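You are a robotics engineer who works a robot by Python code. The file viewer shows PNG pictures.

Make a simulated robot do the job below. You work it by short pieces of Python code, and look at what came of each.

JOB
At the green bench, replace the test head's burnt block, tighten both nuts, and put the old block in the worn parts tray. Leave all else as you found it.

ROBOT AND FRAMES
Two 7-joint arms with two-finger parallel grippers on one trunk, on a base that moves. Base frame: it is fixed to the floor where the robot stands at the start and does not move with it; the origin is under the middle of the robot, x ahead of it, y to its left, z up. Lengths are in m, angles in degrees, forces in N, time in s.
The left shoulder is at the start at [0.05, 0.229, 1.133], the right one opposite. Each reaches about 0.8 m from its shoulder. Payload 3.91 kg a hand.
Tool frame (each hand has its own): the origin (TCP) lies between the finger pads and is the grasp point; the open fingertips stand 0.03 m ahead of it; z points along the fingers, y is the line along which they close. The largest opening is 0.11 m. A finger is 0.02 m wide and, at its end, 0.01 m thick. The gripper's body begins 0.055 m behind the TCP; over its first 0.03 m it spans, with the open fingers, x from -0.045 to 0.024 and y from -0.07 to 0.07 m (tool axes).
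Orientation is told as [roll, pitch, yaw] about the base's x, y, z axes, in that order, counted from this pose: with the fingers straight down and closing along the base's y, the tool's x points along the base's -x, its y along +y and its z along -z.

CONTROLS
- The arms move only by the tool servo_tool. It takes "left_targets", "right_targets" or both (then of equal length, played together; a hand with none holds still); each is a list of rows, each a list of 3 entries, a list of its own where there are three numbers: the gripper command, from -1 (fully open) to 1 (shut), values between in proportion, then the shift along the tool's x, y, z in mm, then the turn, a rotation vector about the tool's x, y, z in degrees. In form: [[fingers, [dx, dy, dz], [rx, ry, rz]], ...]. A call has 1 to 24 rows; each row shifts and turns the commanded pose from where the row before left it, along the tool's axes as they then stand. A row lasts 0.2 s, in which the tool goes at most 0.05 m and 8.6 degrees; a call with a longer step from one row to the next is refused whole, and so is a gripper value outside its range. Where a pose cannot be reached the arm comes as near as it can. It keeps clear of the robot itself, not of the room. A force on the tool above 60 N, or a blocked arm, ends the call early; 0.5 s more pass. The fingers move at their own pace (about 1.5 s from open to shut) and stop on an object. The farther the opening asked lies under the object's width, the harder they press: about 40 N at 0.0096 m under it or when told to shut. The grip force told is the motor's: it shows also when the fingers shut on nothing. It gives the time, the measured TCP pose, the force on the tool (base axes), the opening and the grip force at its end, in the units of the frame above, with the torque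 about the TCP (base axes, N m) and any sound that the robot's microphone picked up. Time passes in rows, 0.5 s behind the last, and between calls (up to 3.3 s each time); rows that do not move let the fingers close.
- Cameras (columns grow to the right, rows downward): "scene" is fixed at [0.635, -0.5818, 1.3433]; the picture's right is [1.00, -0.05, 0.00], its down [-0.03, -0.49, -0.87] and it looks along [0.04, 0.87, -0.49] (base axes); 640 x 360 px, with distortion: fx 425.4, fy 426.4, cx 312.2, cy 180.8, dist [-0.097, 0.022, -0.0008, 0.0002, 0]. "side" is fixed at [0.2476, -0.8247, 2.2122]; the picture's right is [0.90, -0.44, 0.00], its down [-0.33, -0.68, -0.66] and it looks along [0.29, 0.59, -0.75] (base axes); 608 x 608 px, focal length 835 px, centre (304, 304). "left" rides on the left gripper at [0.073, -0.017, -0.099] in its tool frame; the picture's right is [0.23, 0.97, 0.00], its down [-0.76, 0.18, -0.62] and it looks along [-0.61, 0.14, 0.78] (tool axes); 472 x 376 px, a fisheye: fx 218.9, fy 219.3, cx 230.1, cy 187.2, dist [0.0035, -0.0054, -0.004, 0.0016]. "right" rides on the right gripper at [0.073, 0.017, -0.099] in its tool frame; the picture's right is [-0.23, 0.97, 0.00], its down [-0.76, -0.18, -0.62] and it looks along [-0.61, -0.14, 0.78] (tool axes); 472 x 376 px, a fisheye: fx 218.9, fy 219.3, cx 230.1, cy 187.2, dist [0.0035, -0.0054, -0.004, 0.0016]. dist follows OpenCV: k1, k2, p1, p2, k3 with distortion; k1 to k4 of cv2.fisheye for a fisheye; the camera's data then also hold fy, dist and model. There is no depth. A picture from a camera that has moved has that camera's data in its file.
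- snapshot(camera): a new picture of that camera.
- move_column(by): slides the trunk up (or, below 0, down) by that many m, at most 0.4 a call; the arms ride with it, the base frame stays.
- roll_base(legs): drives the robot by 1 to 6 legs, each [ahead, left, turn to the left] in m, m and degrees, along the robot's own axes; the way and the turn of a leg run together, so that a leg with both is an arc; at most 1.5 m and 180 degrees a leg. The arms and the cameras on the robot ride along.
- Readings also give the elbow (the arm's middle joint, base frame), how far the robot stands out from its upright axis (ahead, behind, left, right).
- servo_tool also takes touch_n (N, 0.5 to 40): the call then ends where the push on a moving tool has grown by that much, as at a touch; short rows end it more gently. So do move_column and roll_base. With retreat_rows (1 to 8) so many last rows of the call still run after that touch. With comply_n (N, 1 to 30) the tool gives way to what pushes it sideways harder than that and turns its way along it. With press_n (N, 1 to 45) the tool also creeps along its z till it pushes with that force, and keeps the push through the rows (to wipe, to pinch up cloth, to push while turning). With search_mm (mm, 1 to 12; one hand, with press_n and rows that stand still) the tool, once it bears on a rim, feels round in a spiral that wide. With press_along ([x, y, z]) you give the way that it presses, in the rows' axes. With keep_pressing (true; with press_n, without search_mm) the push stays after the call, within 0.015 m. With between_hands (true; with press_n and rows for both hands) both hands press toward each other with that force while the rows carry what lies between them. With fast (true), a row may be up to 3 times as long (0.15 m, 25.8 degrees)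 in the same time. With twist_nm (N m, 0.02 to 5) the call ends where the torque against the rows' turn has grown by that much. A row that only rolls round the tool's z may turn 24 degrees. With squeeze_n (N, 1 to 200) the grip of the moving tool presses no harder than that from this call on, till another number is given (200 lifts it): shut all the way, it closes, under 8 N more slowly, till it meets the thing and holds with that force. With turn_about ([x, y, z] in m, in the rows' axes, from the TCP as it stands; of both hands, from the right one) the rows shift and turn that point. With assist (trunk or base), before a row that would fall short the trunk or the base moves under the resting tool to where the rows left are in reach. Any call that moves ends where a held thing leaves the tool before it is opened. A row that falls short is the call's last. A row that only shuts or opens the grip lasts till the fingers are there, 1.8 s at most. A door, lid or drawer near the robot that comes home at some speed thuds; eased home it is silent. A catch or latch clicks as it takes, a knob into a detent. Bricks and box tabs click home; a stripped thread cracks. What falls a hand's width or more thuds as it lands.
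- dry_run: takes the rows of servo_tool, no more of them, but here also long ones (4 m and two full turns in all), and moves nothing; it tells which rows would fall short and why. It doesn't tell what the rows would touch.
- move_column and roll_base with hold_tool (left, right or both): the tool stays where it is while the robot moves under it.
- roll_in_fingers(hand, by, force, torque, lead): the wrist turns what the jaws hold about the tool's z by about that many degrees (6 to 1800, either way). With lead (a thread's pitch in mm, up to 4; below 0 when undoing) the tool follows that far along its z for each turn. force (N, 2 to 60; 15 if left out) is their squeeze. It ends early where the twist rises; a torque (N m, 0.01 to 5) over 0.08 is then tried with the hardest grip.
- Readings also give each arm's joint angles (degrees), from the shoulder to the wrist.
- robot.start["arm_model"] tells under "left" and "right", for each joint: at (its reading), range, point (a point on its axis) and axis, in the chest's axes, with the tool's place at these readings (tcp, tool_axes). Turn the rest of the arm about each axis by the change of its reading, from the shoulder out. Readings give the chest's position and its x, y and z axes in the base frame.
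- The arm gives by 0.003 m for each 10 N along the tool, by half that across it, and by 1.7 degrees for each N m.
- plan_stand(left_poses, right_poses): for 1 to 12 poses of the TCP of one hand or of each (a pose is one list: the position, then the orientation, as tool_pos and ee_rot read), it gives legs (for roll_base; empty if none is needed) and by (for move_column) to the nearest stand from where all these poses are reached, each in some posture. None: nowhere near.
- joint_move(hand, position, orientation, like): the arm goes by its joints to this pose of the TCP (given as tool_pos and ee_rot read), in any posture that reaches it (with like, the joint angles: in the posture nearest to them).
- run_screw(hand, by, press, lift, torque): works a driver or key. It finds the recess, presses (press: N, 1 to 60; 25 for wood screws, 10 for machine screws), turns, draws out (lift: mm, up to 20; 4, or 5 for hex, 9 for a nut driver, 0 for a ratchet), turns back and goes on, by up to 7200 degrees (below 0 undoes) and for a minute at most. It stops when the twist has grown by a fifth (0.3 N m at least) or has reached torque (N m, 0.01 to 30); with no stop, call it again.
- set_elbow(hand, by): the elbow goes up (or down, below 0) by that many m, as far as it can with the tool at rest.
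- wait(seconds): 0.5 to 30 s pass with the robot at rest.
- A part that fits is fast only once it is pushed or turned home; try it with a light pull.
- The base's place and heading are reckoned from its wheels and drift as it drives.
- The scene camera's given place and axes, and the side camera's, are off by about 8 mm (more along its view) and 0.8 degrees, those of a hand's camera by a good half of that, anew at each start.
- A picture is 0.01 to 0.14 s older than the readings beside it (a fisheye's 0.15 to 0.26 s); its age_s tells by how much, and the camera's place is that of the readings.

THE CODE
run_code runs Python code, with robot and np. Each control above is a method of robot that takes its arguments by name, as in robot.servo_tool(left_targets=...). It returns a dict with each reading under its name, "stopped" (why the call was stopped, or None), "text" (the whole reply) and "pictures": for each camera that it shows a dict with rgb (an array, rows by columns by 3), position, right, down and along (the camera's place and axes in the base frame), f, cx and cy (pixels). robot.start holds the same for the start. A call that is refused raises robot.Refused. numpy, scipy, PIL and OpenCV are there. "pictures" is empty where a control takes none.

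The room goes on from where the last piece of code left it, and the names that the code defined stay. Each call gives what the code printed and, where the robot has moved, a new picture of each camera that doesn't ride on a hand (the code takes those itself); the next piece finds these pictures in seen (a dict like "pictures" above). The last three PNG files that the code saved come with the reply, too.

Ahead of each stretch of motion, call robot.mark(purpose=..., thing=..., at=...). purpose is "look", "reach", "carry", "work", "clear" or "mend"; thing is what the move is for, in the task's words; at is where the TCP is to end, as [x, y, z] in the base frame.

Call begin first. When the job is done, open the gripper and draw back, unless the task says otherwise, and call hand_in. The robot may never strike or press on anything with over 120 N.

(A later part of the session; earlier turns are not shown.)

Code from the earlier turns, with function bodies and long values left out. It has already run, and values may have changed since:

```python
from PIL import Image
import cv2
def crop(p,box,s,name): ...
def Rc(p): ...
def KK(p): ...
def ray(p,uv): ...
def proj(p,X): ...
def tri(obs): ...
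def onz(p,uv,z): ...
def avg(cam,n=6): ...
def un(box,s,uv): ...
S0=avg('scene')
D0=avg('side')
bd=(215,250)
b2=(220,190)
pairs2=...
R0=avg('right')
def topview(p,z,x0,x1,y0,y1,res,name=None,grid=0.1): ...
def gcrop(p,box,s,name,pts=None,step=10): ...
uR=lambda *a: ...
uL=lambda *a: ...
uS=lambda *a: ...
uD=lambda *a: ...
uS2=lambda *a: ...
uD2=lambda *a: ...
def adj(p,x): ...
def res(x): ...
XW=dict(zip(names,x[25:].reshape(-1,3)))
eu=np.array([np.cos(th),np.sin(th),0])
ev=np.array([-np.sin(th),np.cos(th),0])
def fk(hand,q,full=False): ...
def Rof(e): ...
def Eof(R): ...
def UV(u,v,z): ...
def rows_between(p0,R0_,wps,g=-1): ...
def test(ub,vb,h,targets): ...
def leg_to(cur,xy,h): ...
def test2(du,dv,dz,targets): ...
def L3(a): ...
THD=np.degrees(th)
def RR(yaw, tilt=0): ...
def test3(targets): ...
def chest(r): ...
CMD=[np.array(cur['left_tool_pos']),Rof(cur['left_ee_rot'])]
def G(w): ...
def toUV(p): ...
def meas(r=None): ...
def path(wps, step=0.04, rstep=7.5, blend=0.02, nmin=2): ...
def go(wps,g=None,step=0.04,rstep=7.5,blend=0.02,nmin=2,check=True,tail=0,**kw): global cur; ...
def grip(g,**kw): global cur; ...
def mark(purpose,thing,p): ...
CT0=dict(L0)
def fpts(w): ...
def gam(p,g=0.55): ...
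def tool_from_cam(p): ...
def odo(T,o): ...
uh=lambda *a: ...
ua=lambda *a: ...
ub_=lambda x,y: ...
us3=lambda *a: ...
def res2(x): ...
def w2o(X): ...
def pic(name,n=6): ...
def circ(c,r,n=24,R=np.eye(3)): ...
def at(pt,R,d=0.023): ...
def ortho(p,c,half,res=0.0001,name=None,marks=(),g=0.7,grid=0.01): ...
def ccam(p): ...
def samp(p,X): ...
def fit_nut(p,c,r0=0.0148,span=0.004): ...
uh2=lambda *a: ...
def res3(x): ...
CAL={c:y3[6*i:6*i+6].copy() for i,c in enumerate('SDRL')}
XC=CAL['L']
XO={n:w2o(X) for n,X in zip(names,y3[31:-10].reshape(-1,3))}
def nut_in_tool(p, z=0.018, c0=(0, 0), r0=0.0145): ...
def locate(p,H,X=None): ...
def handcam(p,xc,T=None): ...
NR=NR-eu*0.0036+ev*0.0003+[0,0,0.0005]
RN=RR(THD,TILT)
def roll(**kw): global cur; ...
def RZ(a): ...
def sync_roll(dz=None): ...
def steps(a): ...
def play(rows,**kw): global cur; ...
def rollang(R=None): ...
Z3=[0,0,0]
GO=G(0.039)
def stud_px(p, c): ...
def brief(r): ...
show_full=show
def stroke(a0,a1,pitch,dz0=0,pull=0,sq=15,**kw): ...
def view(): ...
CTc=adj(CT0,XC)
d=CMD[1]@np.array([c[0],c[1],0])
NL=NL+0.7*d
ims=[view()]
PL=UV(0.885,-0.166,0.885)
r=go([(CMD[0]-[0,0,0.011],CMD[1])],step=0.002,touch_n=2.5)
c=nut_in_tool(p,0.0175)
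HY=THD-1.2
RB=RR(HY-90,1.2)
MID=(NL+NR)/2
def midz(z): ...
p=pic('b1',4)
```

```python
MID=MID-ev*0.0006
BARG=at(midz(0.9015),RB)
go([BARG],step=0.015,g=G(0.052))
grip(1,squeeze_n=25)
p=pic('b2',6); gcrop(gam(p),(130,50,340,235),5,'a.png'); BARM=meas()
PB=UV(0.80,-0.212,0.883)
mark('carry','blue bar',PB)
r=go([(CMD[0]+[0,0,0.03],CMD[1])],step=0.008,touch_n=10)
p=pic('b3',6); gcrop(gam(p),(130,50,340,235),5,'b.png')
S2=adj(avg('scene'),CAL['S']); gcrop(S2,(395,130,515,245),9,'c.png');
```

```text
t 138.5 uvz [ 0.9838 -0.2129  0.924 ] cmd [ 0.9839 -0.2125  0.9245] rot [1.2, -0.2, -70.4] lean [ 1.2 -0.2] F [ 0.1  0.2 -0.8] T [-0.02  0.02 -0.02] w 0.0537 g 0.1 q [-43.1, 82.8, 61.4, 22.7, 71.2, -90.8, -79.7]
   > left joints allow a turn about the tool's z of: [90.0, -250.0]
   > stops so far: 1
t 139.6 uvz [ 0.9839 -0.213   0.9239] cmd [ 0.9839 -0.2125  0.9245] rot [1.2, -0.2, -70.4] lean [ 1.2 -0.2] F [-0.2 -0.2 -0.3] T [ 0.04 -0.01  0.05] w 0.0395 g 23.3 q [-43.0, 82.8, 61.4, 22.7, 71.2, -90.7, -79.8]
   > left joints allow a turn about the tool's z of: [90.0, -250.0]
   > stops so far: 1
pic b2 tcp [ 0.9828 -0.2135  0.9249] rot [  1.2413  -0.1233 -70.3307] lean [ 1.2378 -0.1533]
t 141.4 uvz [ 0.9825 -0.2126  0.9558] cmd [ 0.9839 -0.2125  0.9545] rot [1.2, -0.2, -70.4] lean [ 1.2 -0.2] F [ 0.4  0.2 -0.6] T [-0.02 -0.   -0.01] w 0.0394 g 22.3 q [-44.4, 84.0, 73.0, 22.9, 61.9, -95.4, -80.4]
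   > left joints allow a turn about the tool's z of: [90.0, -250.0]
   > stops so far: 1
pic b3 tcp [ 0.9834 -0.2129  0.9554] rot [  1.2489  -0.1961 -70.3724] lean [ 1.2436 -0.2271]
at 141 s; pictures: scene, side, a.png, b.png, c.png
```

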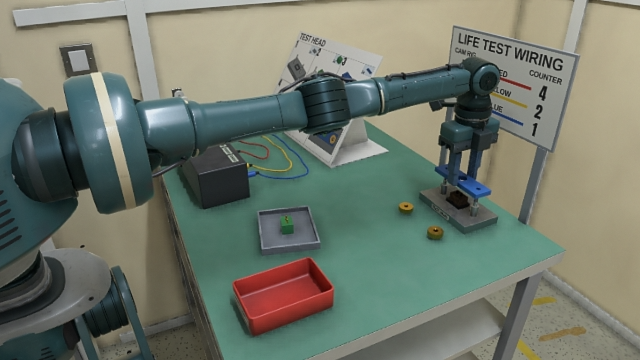

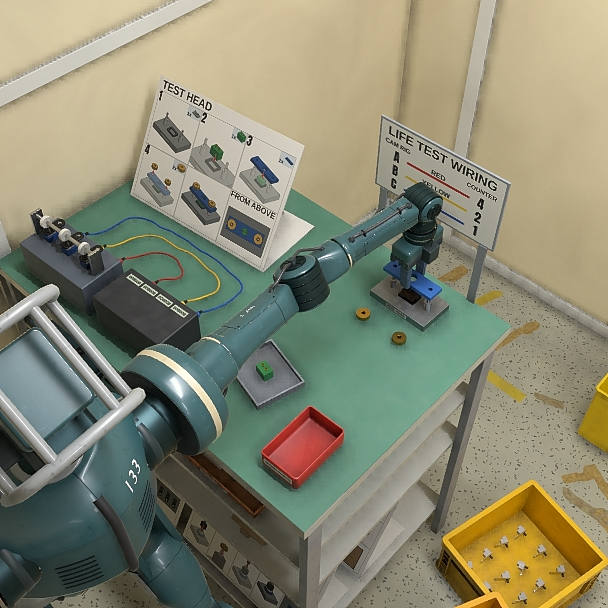

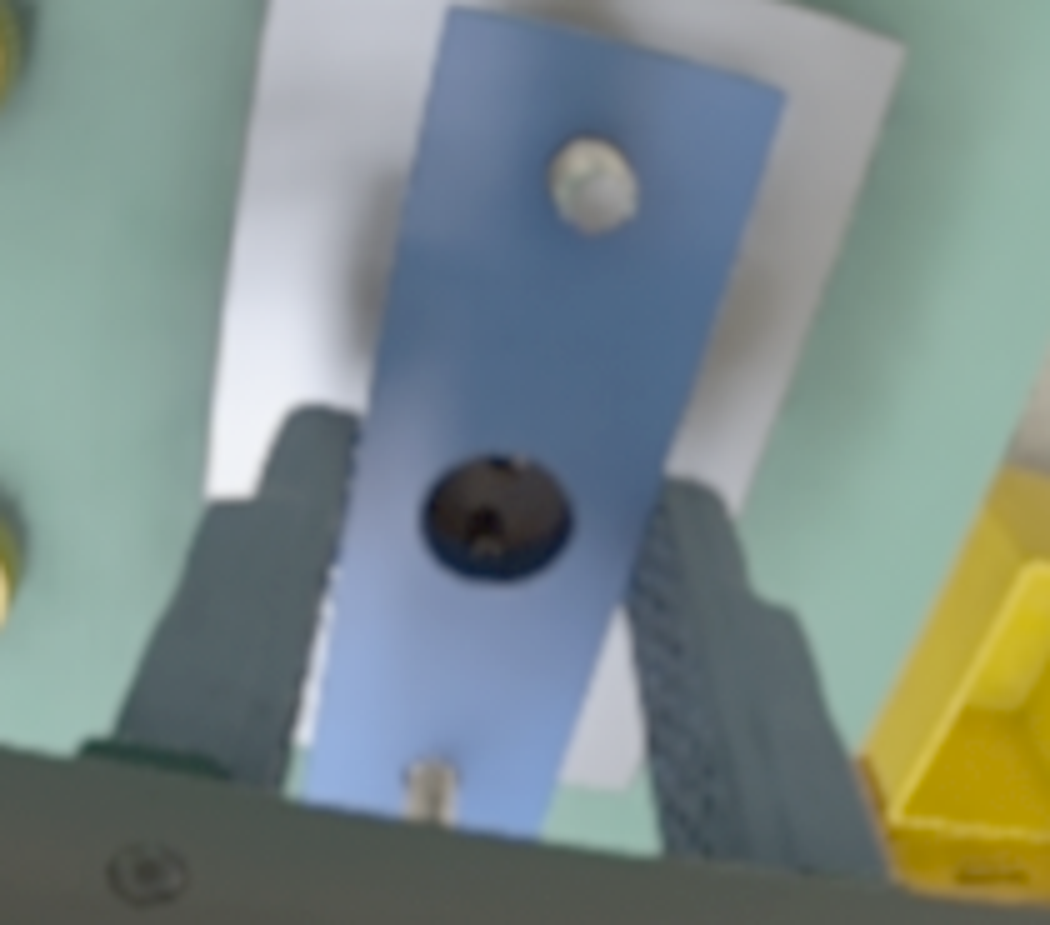

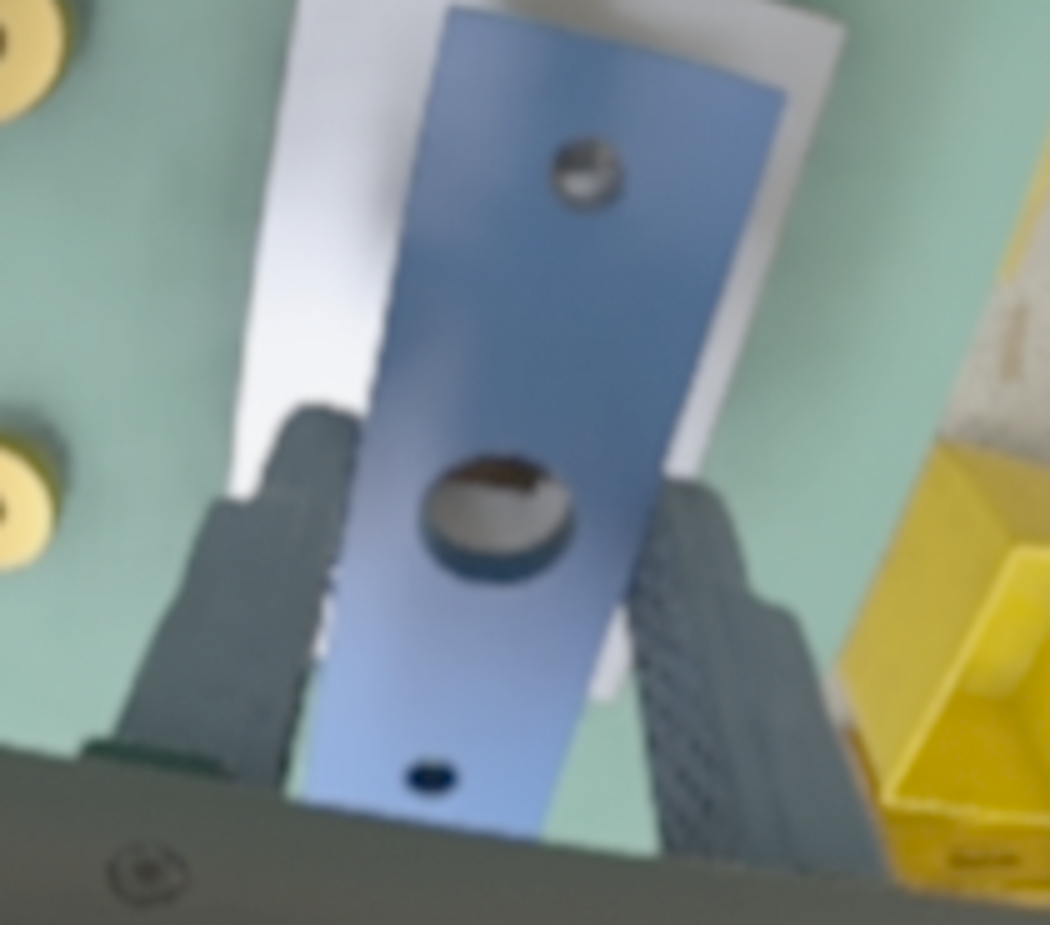

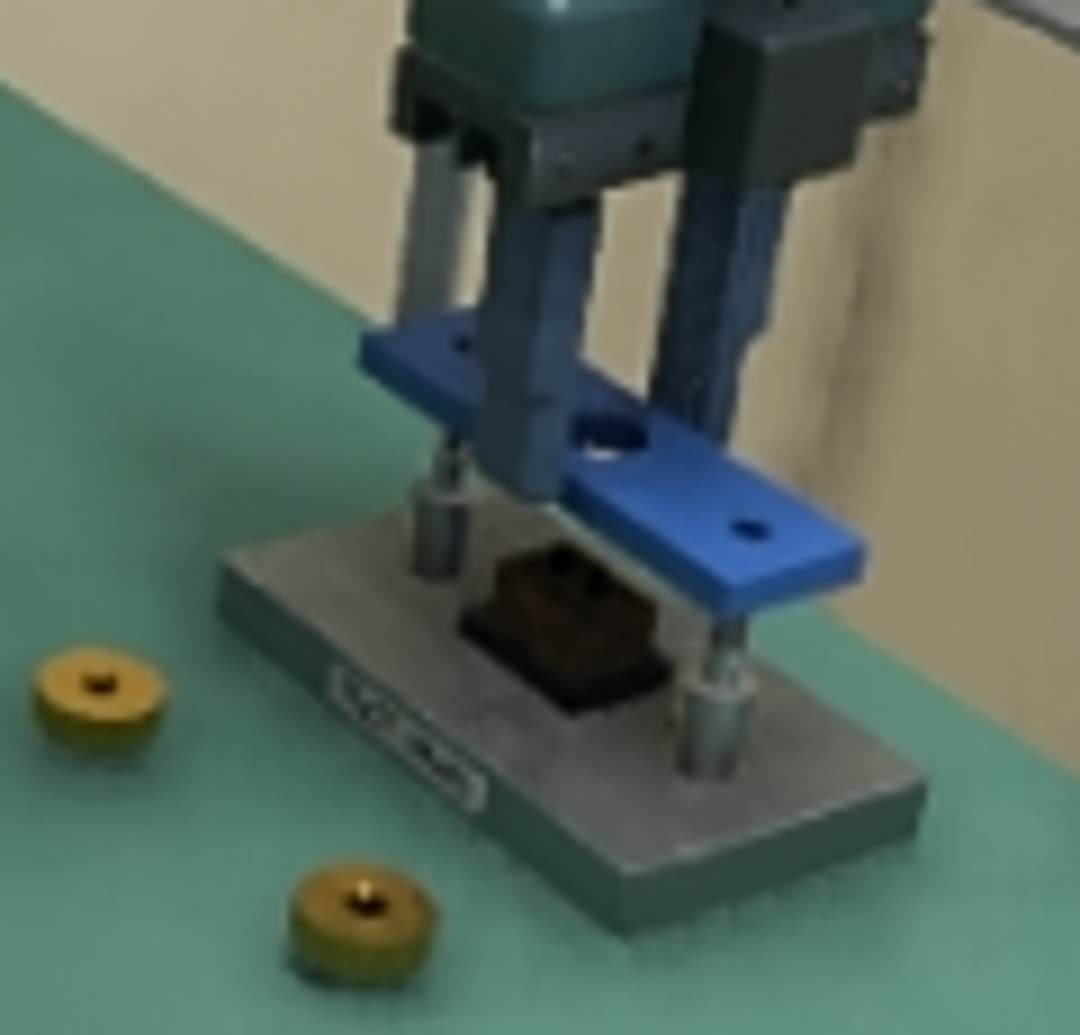

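```python
RB0=RR(HY-90,0)
go([(CMD[0]+[0,0,0.008]-eu*0.01,CMD[1]),(UV(0.82,-0.212,0.945),RB0),(PB+[0,0,0.005],RB0)],step=0.03)
r=go([(CMD[0]-[0,0,0.012],CMD[1])],step=0.002,touch_n=2.5)
assert r['stopped']
grip(G(0.052))
p=pic('bar_down',4); PARK_B=dict(tp=p['tp'],meas=meas()[0]); gcrop(gam(p),(130,50,340,235),5,'a.png')
mark('reach','burnt block',at(midz(0.885),RB)[0])
go([(UV(0.802,-0.212,0.925),RB0),(UV(0.92,-0.2125,0.965),RB),at(midz(0.927),RB)],step=0.03,blend=0.03)
p=pic('k1',6); gcrop(gam(p),(150,50,310,210),6,'b.png')
ortho(p,(0.984,-0.213,0.891),(0.035,0.05),0.0001,'c.png',g=0.5);
```

```text
t 143.9 uvz [ 0.7994 -0.2126  0.8887] cmd [ 0.8   -0.212  0.888] rot [0.1, 0.0, -70.3] lean [ 0.1 -0. ] F [-0.  -0.1 -0.6] T [ 0.02 -0.03  0.02] w 0.0394 g 22.7 q [-48.7, 42.2, 77.4, 98.5, 61.8, -109.6, -47.0]
   > left joints allow a turn about the tool's z of: [130.0, -220.0]
   > stops so far: 1
t 145.4 uvz [ 0.7993 -0.2116  0.8834] cmd [ 0.7993 -0.2116  0.8834] rot [0.1, -0.1, -70.3] lean [ 0.1 -0.1] F [-0.  -0.6  0.1] T [-0.06 -0.03  0.  ] w 0.0394 g 22.8 q [-48.5, 41.8, 76.7, 98.3, 61.5, -108.9, -47.2]
   > left joints allow a turn about the tool's z of: [130.0, -220.0]
   > stops so far: 1
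   > stopped in row 5 (left hand): the force on the tool changed by as much as was asked; the commanded pose now lies on the row's line, as far along as the tool got
t 145.9 uvz [ 0.7993 -0.2116  0.8834] cmd [ 0.7993 -0.2116  0.8834] rot [0.1, -0.1, -70.3] lean [ 0.1 -0.1] F [0.6 0.3 0.2] T [0.02 0.02 0.02] w 0.0523 g 0.2 q [-48.5, 41.8, 76.7, 98.3, 61.5, -108.9, -47.2]
   > left joints allow a turn about the tool's z of: [130.0, -220.0]
   > stops so far: 1
pic bar_down tcp [ 0.7981 -0.2119  0.8836] rot [  0.1518  -0.0819 -70.201 ] lean [ 0.1499 -0.0852]
t 148.4 uvz [ 0.9823 -0.2124  0.9496] cmd [ 0.9839 -0.2125  0.95  ] rot [0.8, -0.1, -70.2] lean [ 0.8 -0.1] F [-0.1 -0.2 -0.2] T [-0.01 -0.03  0.03] w 0.0523 g 0.1 q [-47.4, 85.3, 69.9, 20.0, 67.7, -93.7, -81.0]
   > left joints allow a turn about the tool's z of: [90.0, -250.0]
   > stops so far: 1
pic k1 tcp [ 0.9825 -0.213   0.95  ] rot [  0.8703  -0.0554 -70.2911] lean [ 0.8687 -0.0758]
at 148 s; pictures: scene, side, a.png, b.png, c.png
```

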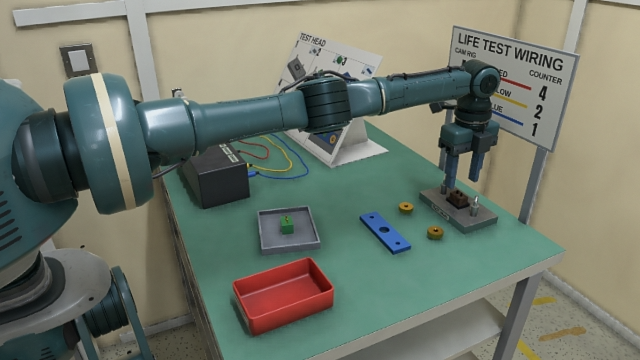

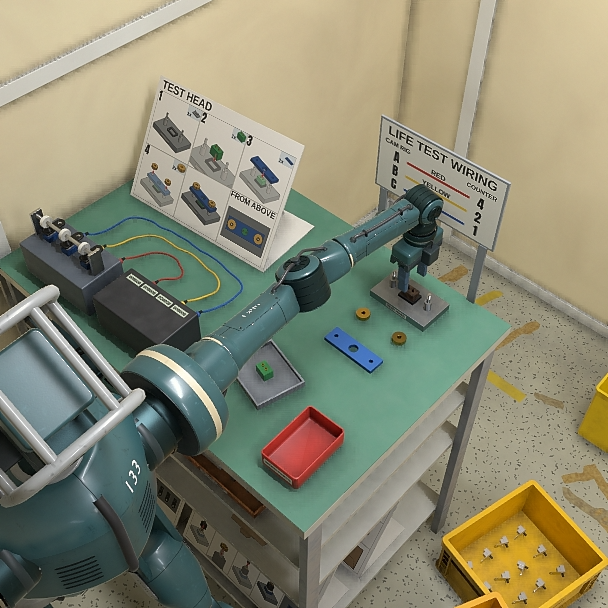

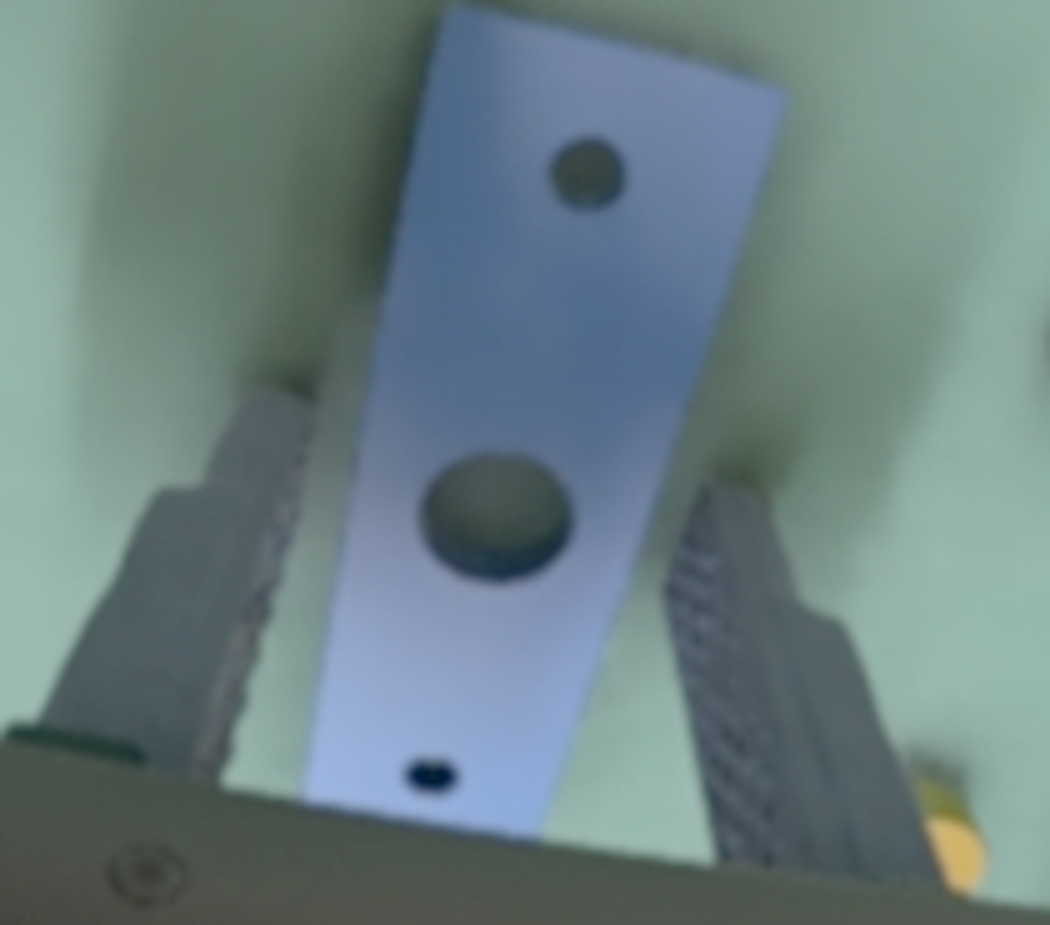

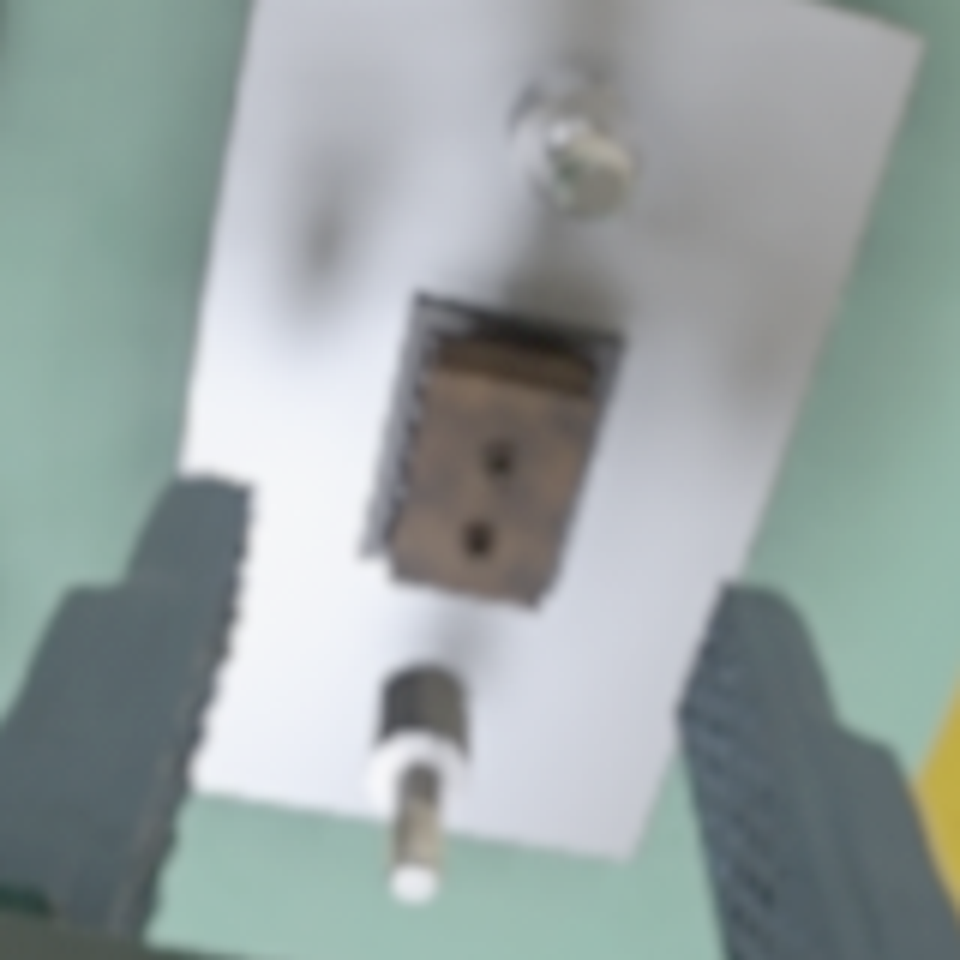

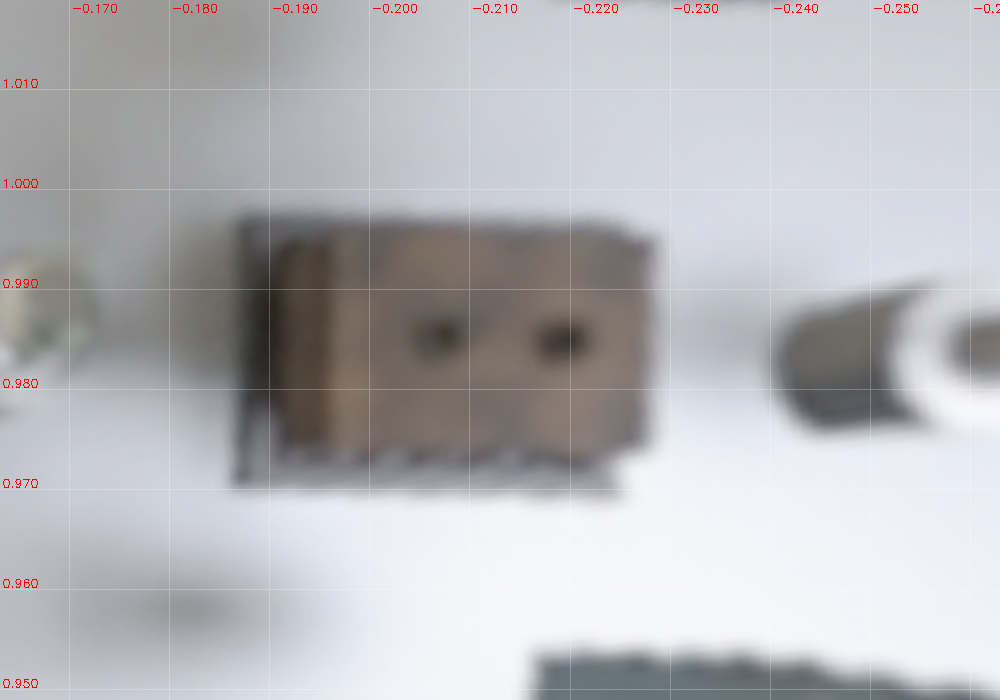

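```python
RK=RR(HY-90,1.4)
BLKG=at(midz(0.8845),RK)
go([BLKG],step=0.02,g=G(0.036))
grip(1,squeeze_n=20)
p=pic('k2',6); BLKM=meas(); a=gcrop(gam(p),(170,70,290,210),6,None)
mark('carry','burnt block',UV(0.585,-0.305,0.895))
r=go([(CMD[0]+[0,0,0.014],CMD[1])],step=0.007,touch_n=15)
p=pic('k3',6); b=gcrop(gam(p),(170,70,290,210),6,None); Image.fromarray(np.hstack([a,b])).save('a.png')
S2=adj(avg('scene'),CAL['S']); gcrop(gam(S2),(395,130,515,245),9,'c.png')
Sc=adj(S0,CAL['S']);Dc=adj(D0,CAL['D'])
for k,(a,b) in pairs2.items():
    if k.startswith('red'): print(k,toUV(w2o(tri([(Sc,un(b2,7,a)),(Dc,un(bd,5,b))])[0])))
def dry(wps): return robot.dry_run(left_targets=rows_between(CMD[0],CMD[1],wps))['text']
NBY=THD-14.5-90
for ur,tl in ((0.595,0),(0.58,0),(0.58,-10),(0.56,-15)):
    w=[(UV(0.975,-0.2125,0.94),RK),(UV(0.8,-0.26,0.96),RB0),(UV(ur,-0.305,0.955),RR(HY-90,tl)),(UV(ur,-0.305,0.895),RR(HY-90,tl)),(UV(ur+0.005,-0.305,0.95),RR(HY-90,tl)),(UV(0.66,-0.22,0.96),RB0),(UV(0.63,-0.1257,0.94),RR(NBY)),(UV(0.63,-0.1257,0.897),RR(NBY))]
    print(ur,tl,dry(w))
```

```text
t 149.6 uvz [ 0.9834 -0.2148  0.9074] cmd [ 0.9838 -0.2125  0.9075] rot [1.3, 0.2, -70.3] lean [1.3 0.2] F [ 0.2 -0.7  0.2] T [-0.   -0.01  0.04] w 0.0359 g 0.0 q [-42.2, 83.1, 51.9, 21.6, 78.8, -87.5, -79.5]
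   > left joints allow a turn about the tool's z of: [90.0, -250.0]
   > stops so far: 1
t 150.8 uvz [ 0.9832 -0.2144  0.9074] cmd [ 0.9838 -0.2125  0.9075] rot [1.3, 0.2, -70.3] lean [1.3 0.2] F [-0.9 -0.8  0.1] T [-0.07  0.01  0.  ] w 0.0213 g 16.8 q [-42.2, 83.1, 52.1, 21.5, 78.7, -87.6, -79.6]
   > left joints allow a turn about the tool's z of: [90.0, -250.0]
   > stops so far: 1
pic k2 tcp [ 0.9833 -0.2133  0.9087] rot [  1.458    0.1882 -70.1961] lean [1.4616 0.1563]
t 152.3 uvz [ 0.9827 -0.2132  0.9205] cmd [ 0.9838 -0.2125  0.9215] rot [1.3, 0.2, -70.3] lean [1.3 0.2] F [0.5 0.4 0. ] T [-0.05 -0.02  0.  ] w 0.0212 g 16.6 q [-44.2, 83.0, 59.6, 22.5, 73.6, -89.9, -79.4]
   > left joints allow a turn about the tool's z of: [90.0, -250.0]
   > stops so far: 1
pic k3 tcp [ 0.9829 -0.2127  0.9217] rot [  1.4187   0.3026 -70.2402] lean [1.425  0.2704]
red FL [ 0.4834 -0.2646  0.8899]
red BL [ 0.6183 -0.2589  0.8896]
red BR [ 0.6209 -0.3438  0.8914]
red FR [ 0.4878 -0.3455  0.8859]
red FR bot [ 0.49   -0.3439  0.8463]
0.595 0 every row is in reach
0.58 0 every row is in reach
0.58 -10 every row is in reach
0.56 -15 every row is in reach
at 152 s; pictures: scene, side, a.png, c.png
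```

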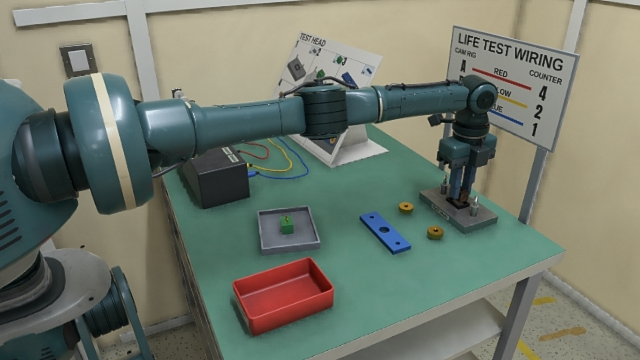

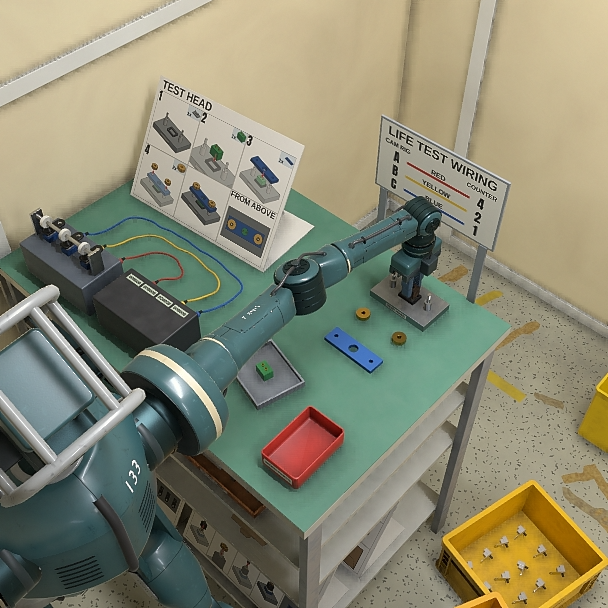

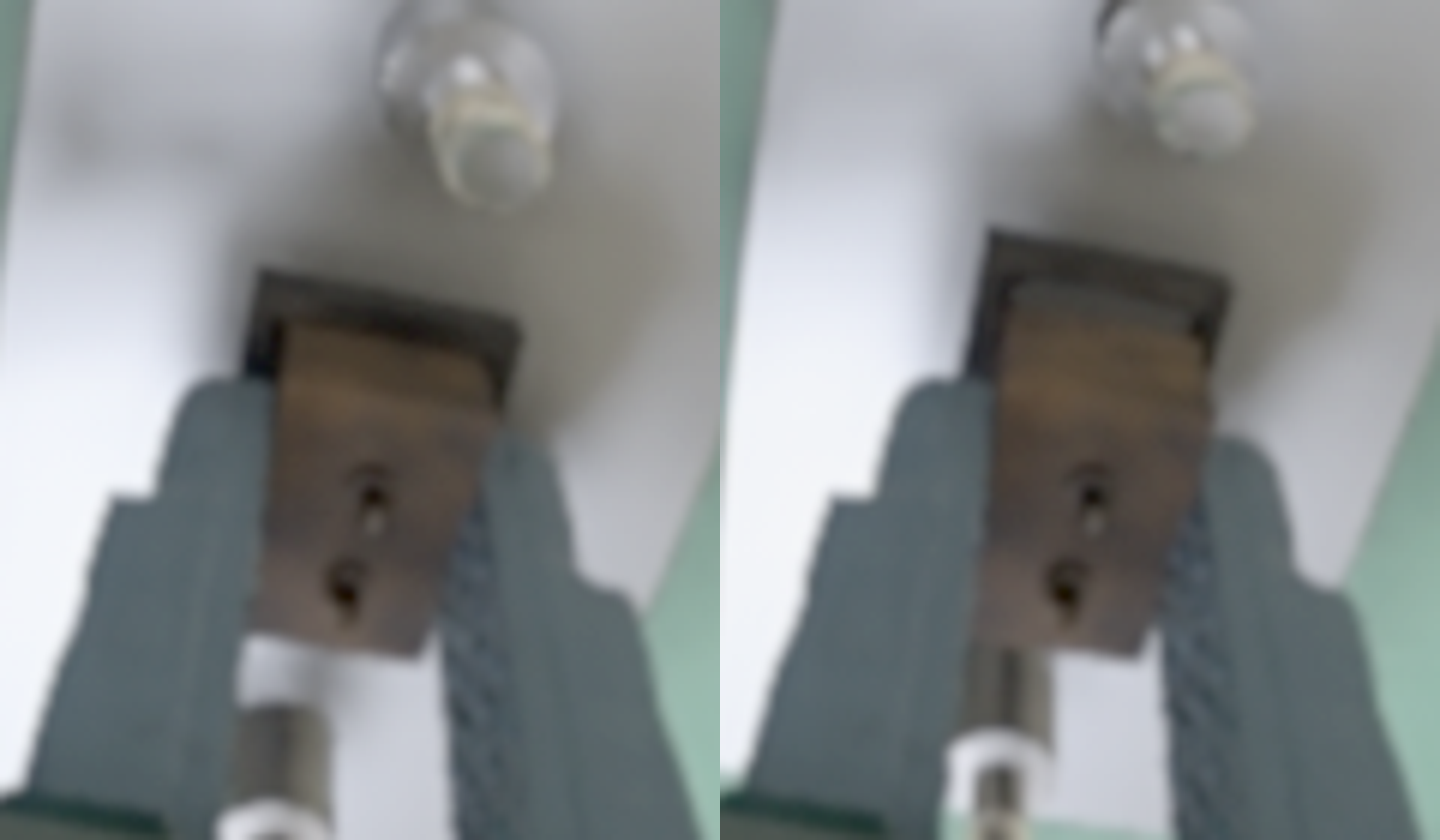

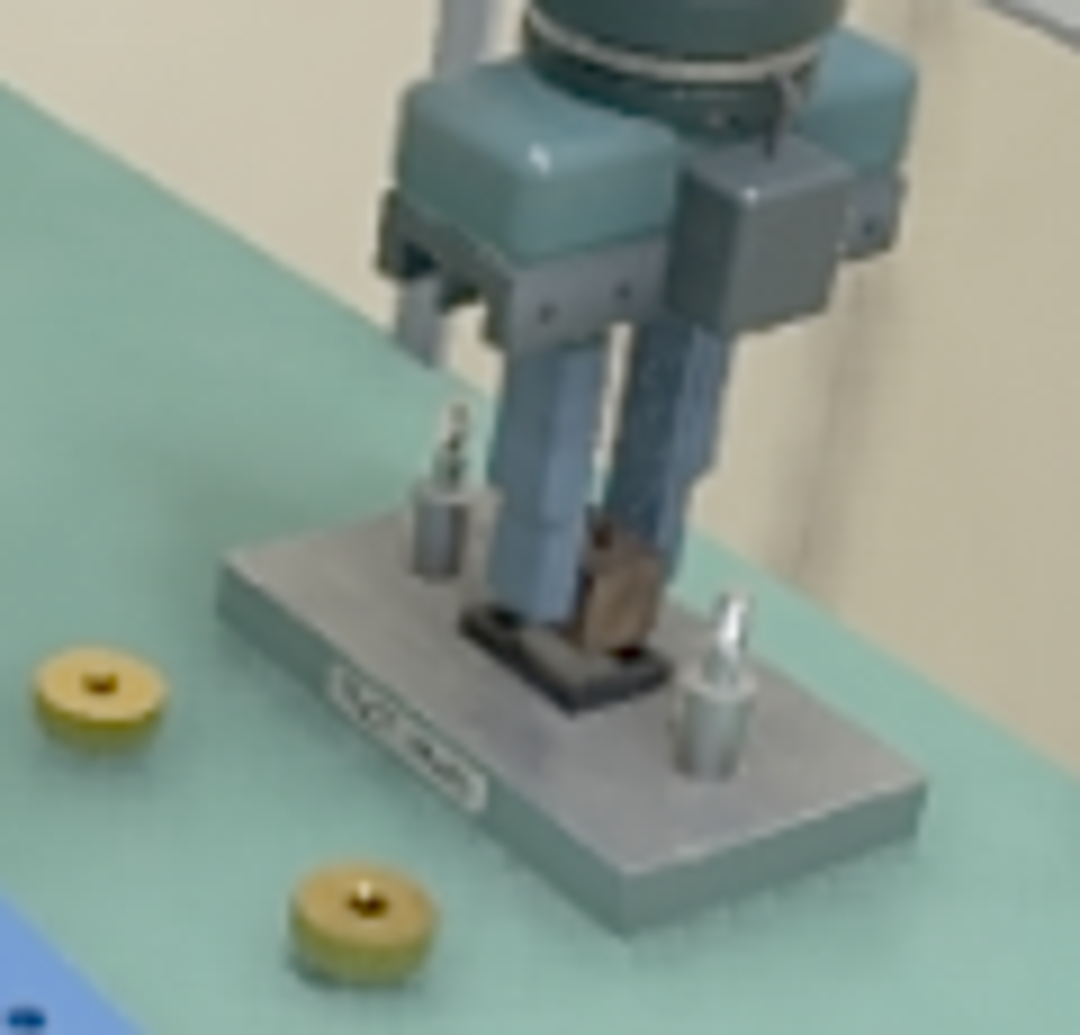

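```python
def plane_view(p,o,ex,ey,w,h,res):
    X,Y=np.meshgrid((np.arange(int(w/res))+.5)*res,(np.arange(int(h/res))+.5)*res)
    uv=proj(p,o+X.reshape(-1,1)*ex+Y.reshape(-1,1)*ey).astype(np.float32).reshape(*X.shape,2)
    return cv2.remap(p['rgb'],uv[...,0],uv[...,1],cv2.INTER_LANCZOS4)
Rr=adj(R0,CAL['R']); D3=adj(avg('side',12),CAL['D'])
ims=[plane_view(gam(c,0.8),UV(0.484,-0.25,0.90),-ev,np.array([0,0,-1.]),0.11,0.055,0.00025) for c in (Rr,D3)]
Image.fromarray(np.vstack(ims)).save('a.png')
gcrop(gam(D0),(90,390,290,540),5,'b.png')
# the card, seen square
a,b=XW['cardBL'],XW['cardBR']; tr=tri([(Sc,(383,56)),(Dc,(305,146))])[0]; ex=(b-a)/np.linalg.norm(b-a); ey=(b-tr); h=np.linalg.norm(ey); ey/=h
Image.fromarray(plane_view(D3,a-ey*h,ex,ey,np.linalg.norm(b-a),h,0.0003)).save('c.png')
```

```text
at 152 s; pictures: a.png, b.png, c.png
```

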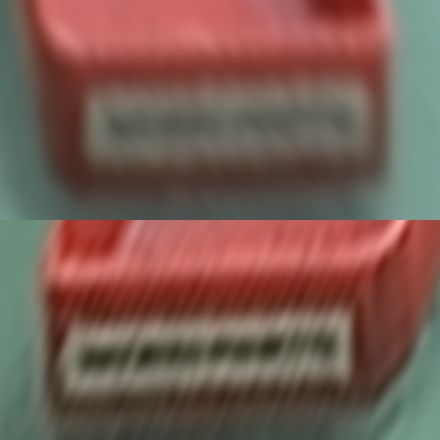

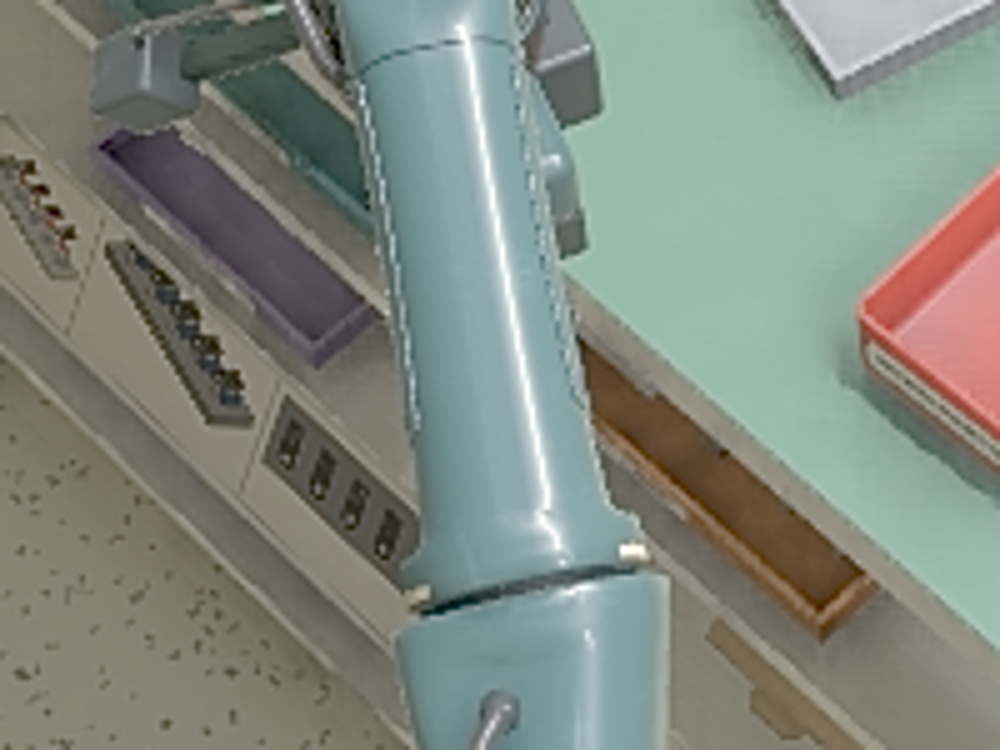

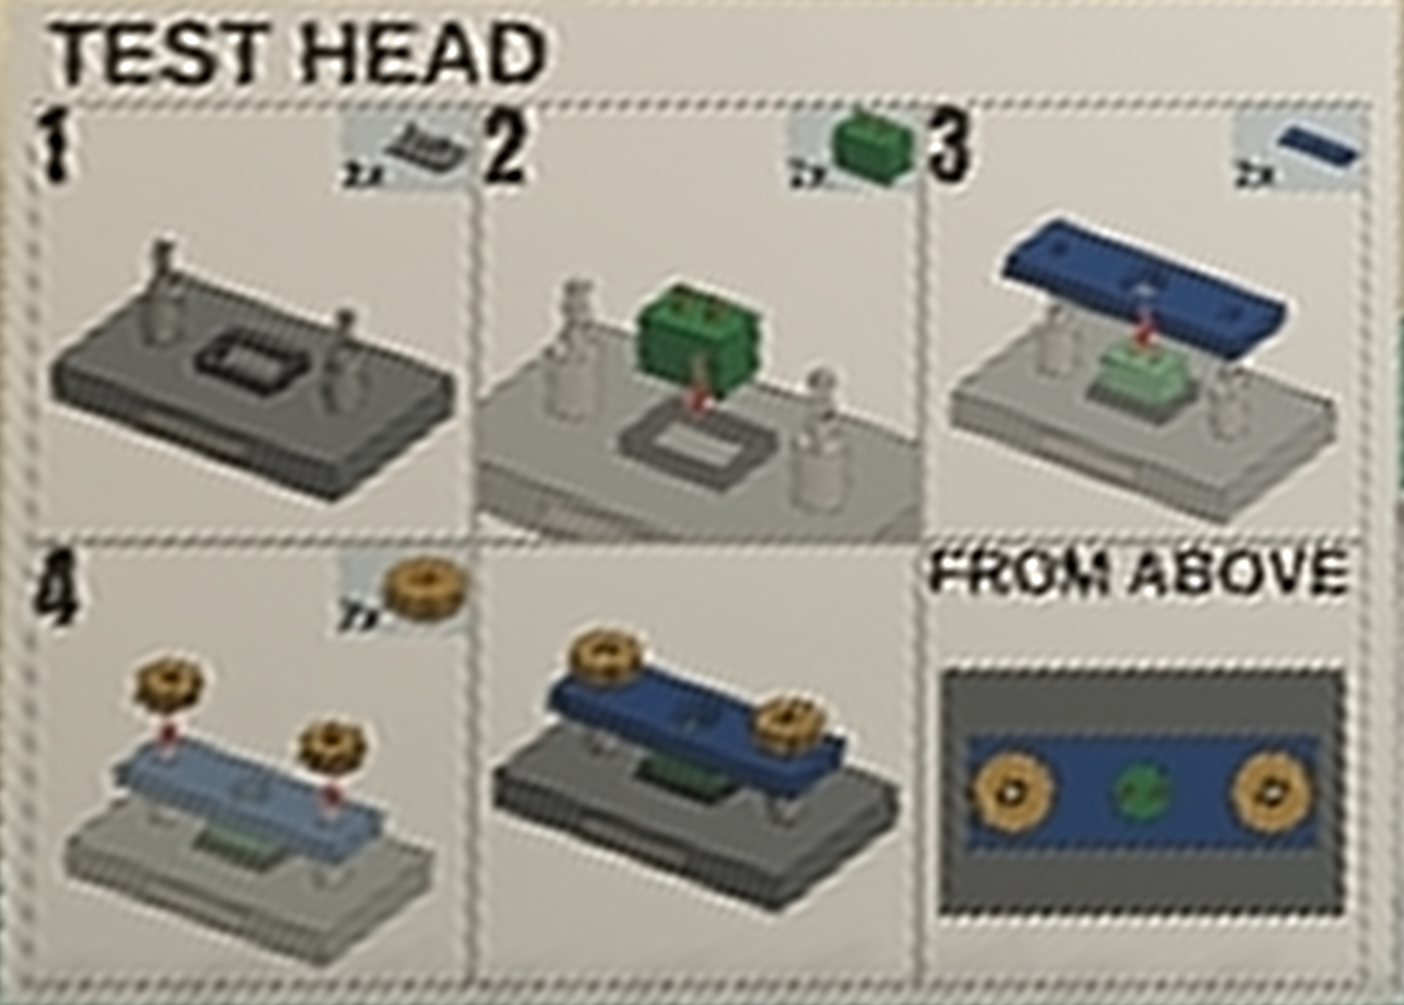

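```python
RT_=RR(THD-90,-4)
PT=UV(0.576,-0.304,0.901)
w=[(UV(0.975,-0.2125,0.945),RK),(UV(0.8,-0.26,0.96),RB0),(PT+[0,0,0.056],RT_),(PT,RT_)]
NB=np.mean([XO['blk top '+k] for k in ('FL','FR','BL','BR')],0); print(toUV(NB))
w2=[(PT+[0,0,0.05]+eu*0.002,RT_),(UV(0.66,-0.22,0.96),RB0),(np.r_[NB[:2],0.935],RR(NBY))]
t=dry(w+[(PT-[0,0,0.012],RT_)]+w2); print(t); assert 'every' in t
go(w,step=0.035,blend=0.018)
r=go([(CMD[0]-[0,0,0.014],CMD[1])],step=0.002,touch_n=2.5)
assert r['stopped']
mark('clear','burnt block',w2[0][0])
grip(G(0.035))
p=pic('t1',3); gcrop(gam(p),(60,0,400,260),3,'a.png')
mark('reach','new block',np.r_[NB[:2],0.897])
go(w2,step=0.03,blend=0.02)
p=pic('g1',6); gcrop(gam(p),(60,0,400,260),3,'b.png')
nb=toUV(NB); ortho(p,(nb[0],nb[1],0.877),(0.035,0.05),0.0001,'c.png');
```

```text
[ 0.6299 -0.1257  0.8782]
every row is in reach
t 155.8 uvz [ 0.5747 -0.3039  0.9015] cmd [ 0.576 -0.304  0.901] rot [-4.0, -0.1, -69.1] lean [-4.  -0.1] F [-1.  -0.4 -0.7] T [-0.03 -0.01  0.02] w 0.0212 g 19.8 q [-57.5, 44.4, 63.7, 141.1, 77.9, -105.6, 4.6]
   > left joints allow a turn about the tool's z of: [170.0, -170.0]
   > stops so far: 1
t 157.6 uvz [ 0.575  -0.3046  0.894 ] cmd [ 0.575  -0.3046  0.894 ] rot [-4.0, -0.1, -69.1] lean [-4.  -0.1] F [-0.1  0.3  1.2] T [-0.02 -0.02 -0.01] w 0.0212 g 20.0 q [-58.8, 44.5, 62.6, 140.8, 76.8, -103.6, 4.3]
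   > left joints allow a turn about the tool's z of: [170.0, -170.0]
   > stops so far: 1
   > stopped in row 7 (left hand): the force on the tool changed by as much as was asked; the commanded pose now lies on the row's line, as far along as the tool got
t 158.2 uvz [ 0.5749 -0.3036  0.8928] cmd [ 0.575  -0.3046  0.894 ] rot [-4.0, -0.1, -69.1] lean [-4.  -0.1] F [-1.1  0.1 -0.2] T [ 0.03  0.01 -0.03] w 0.0349 g 0.1 q [-58.9, 44.3, 62.8, 140.8, 76.8, -103.6, 4.0]
   > left joints allow a turn about the tool's z of: [170.0, -170.0]
   > stops so far: 1
pic t1 tcp [ 0.5755 -0.3053  0.8941] rot [ -3.9848   0.0245 -69.2374] lean [-3.9814  0.0448]
t 160.7 uvz [ 0.6295 -0.1249  0.9341] cmd [ 0.6299 -0.1257  0.935 ] rot [0.1, -0.1, -83.1] lean [ 0.1 -0.1] F [-0.1 -0.5 -0.4] T [ 0.02 -0.01 -0.02] w 0.0349 g 0.0 q [-66.6, 12.2, 93.5, 135.5, 79.3, -111.9, -54.1]
   > left joints allow a turn about the tool's z of: [110.0, -220.0]
   > stops so far: 1
pic g1 tcp [ 0.6298 -0.1246  0.9342] rot [  0.2151  -0.0107 -83.1056] lean [ 0.2059 -0.0629]
at 161 s; pictures: scene, side, a.png, b.png, c.png
```

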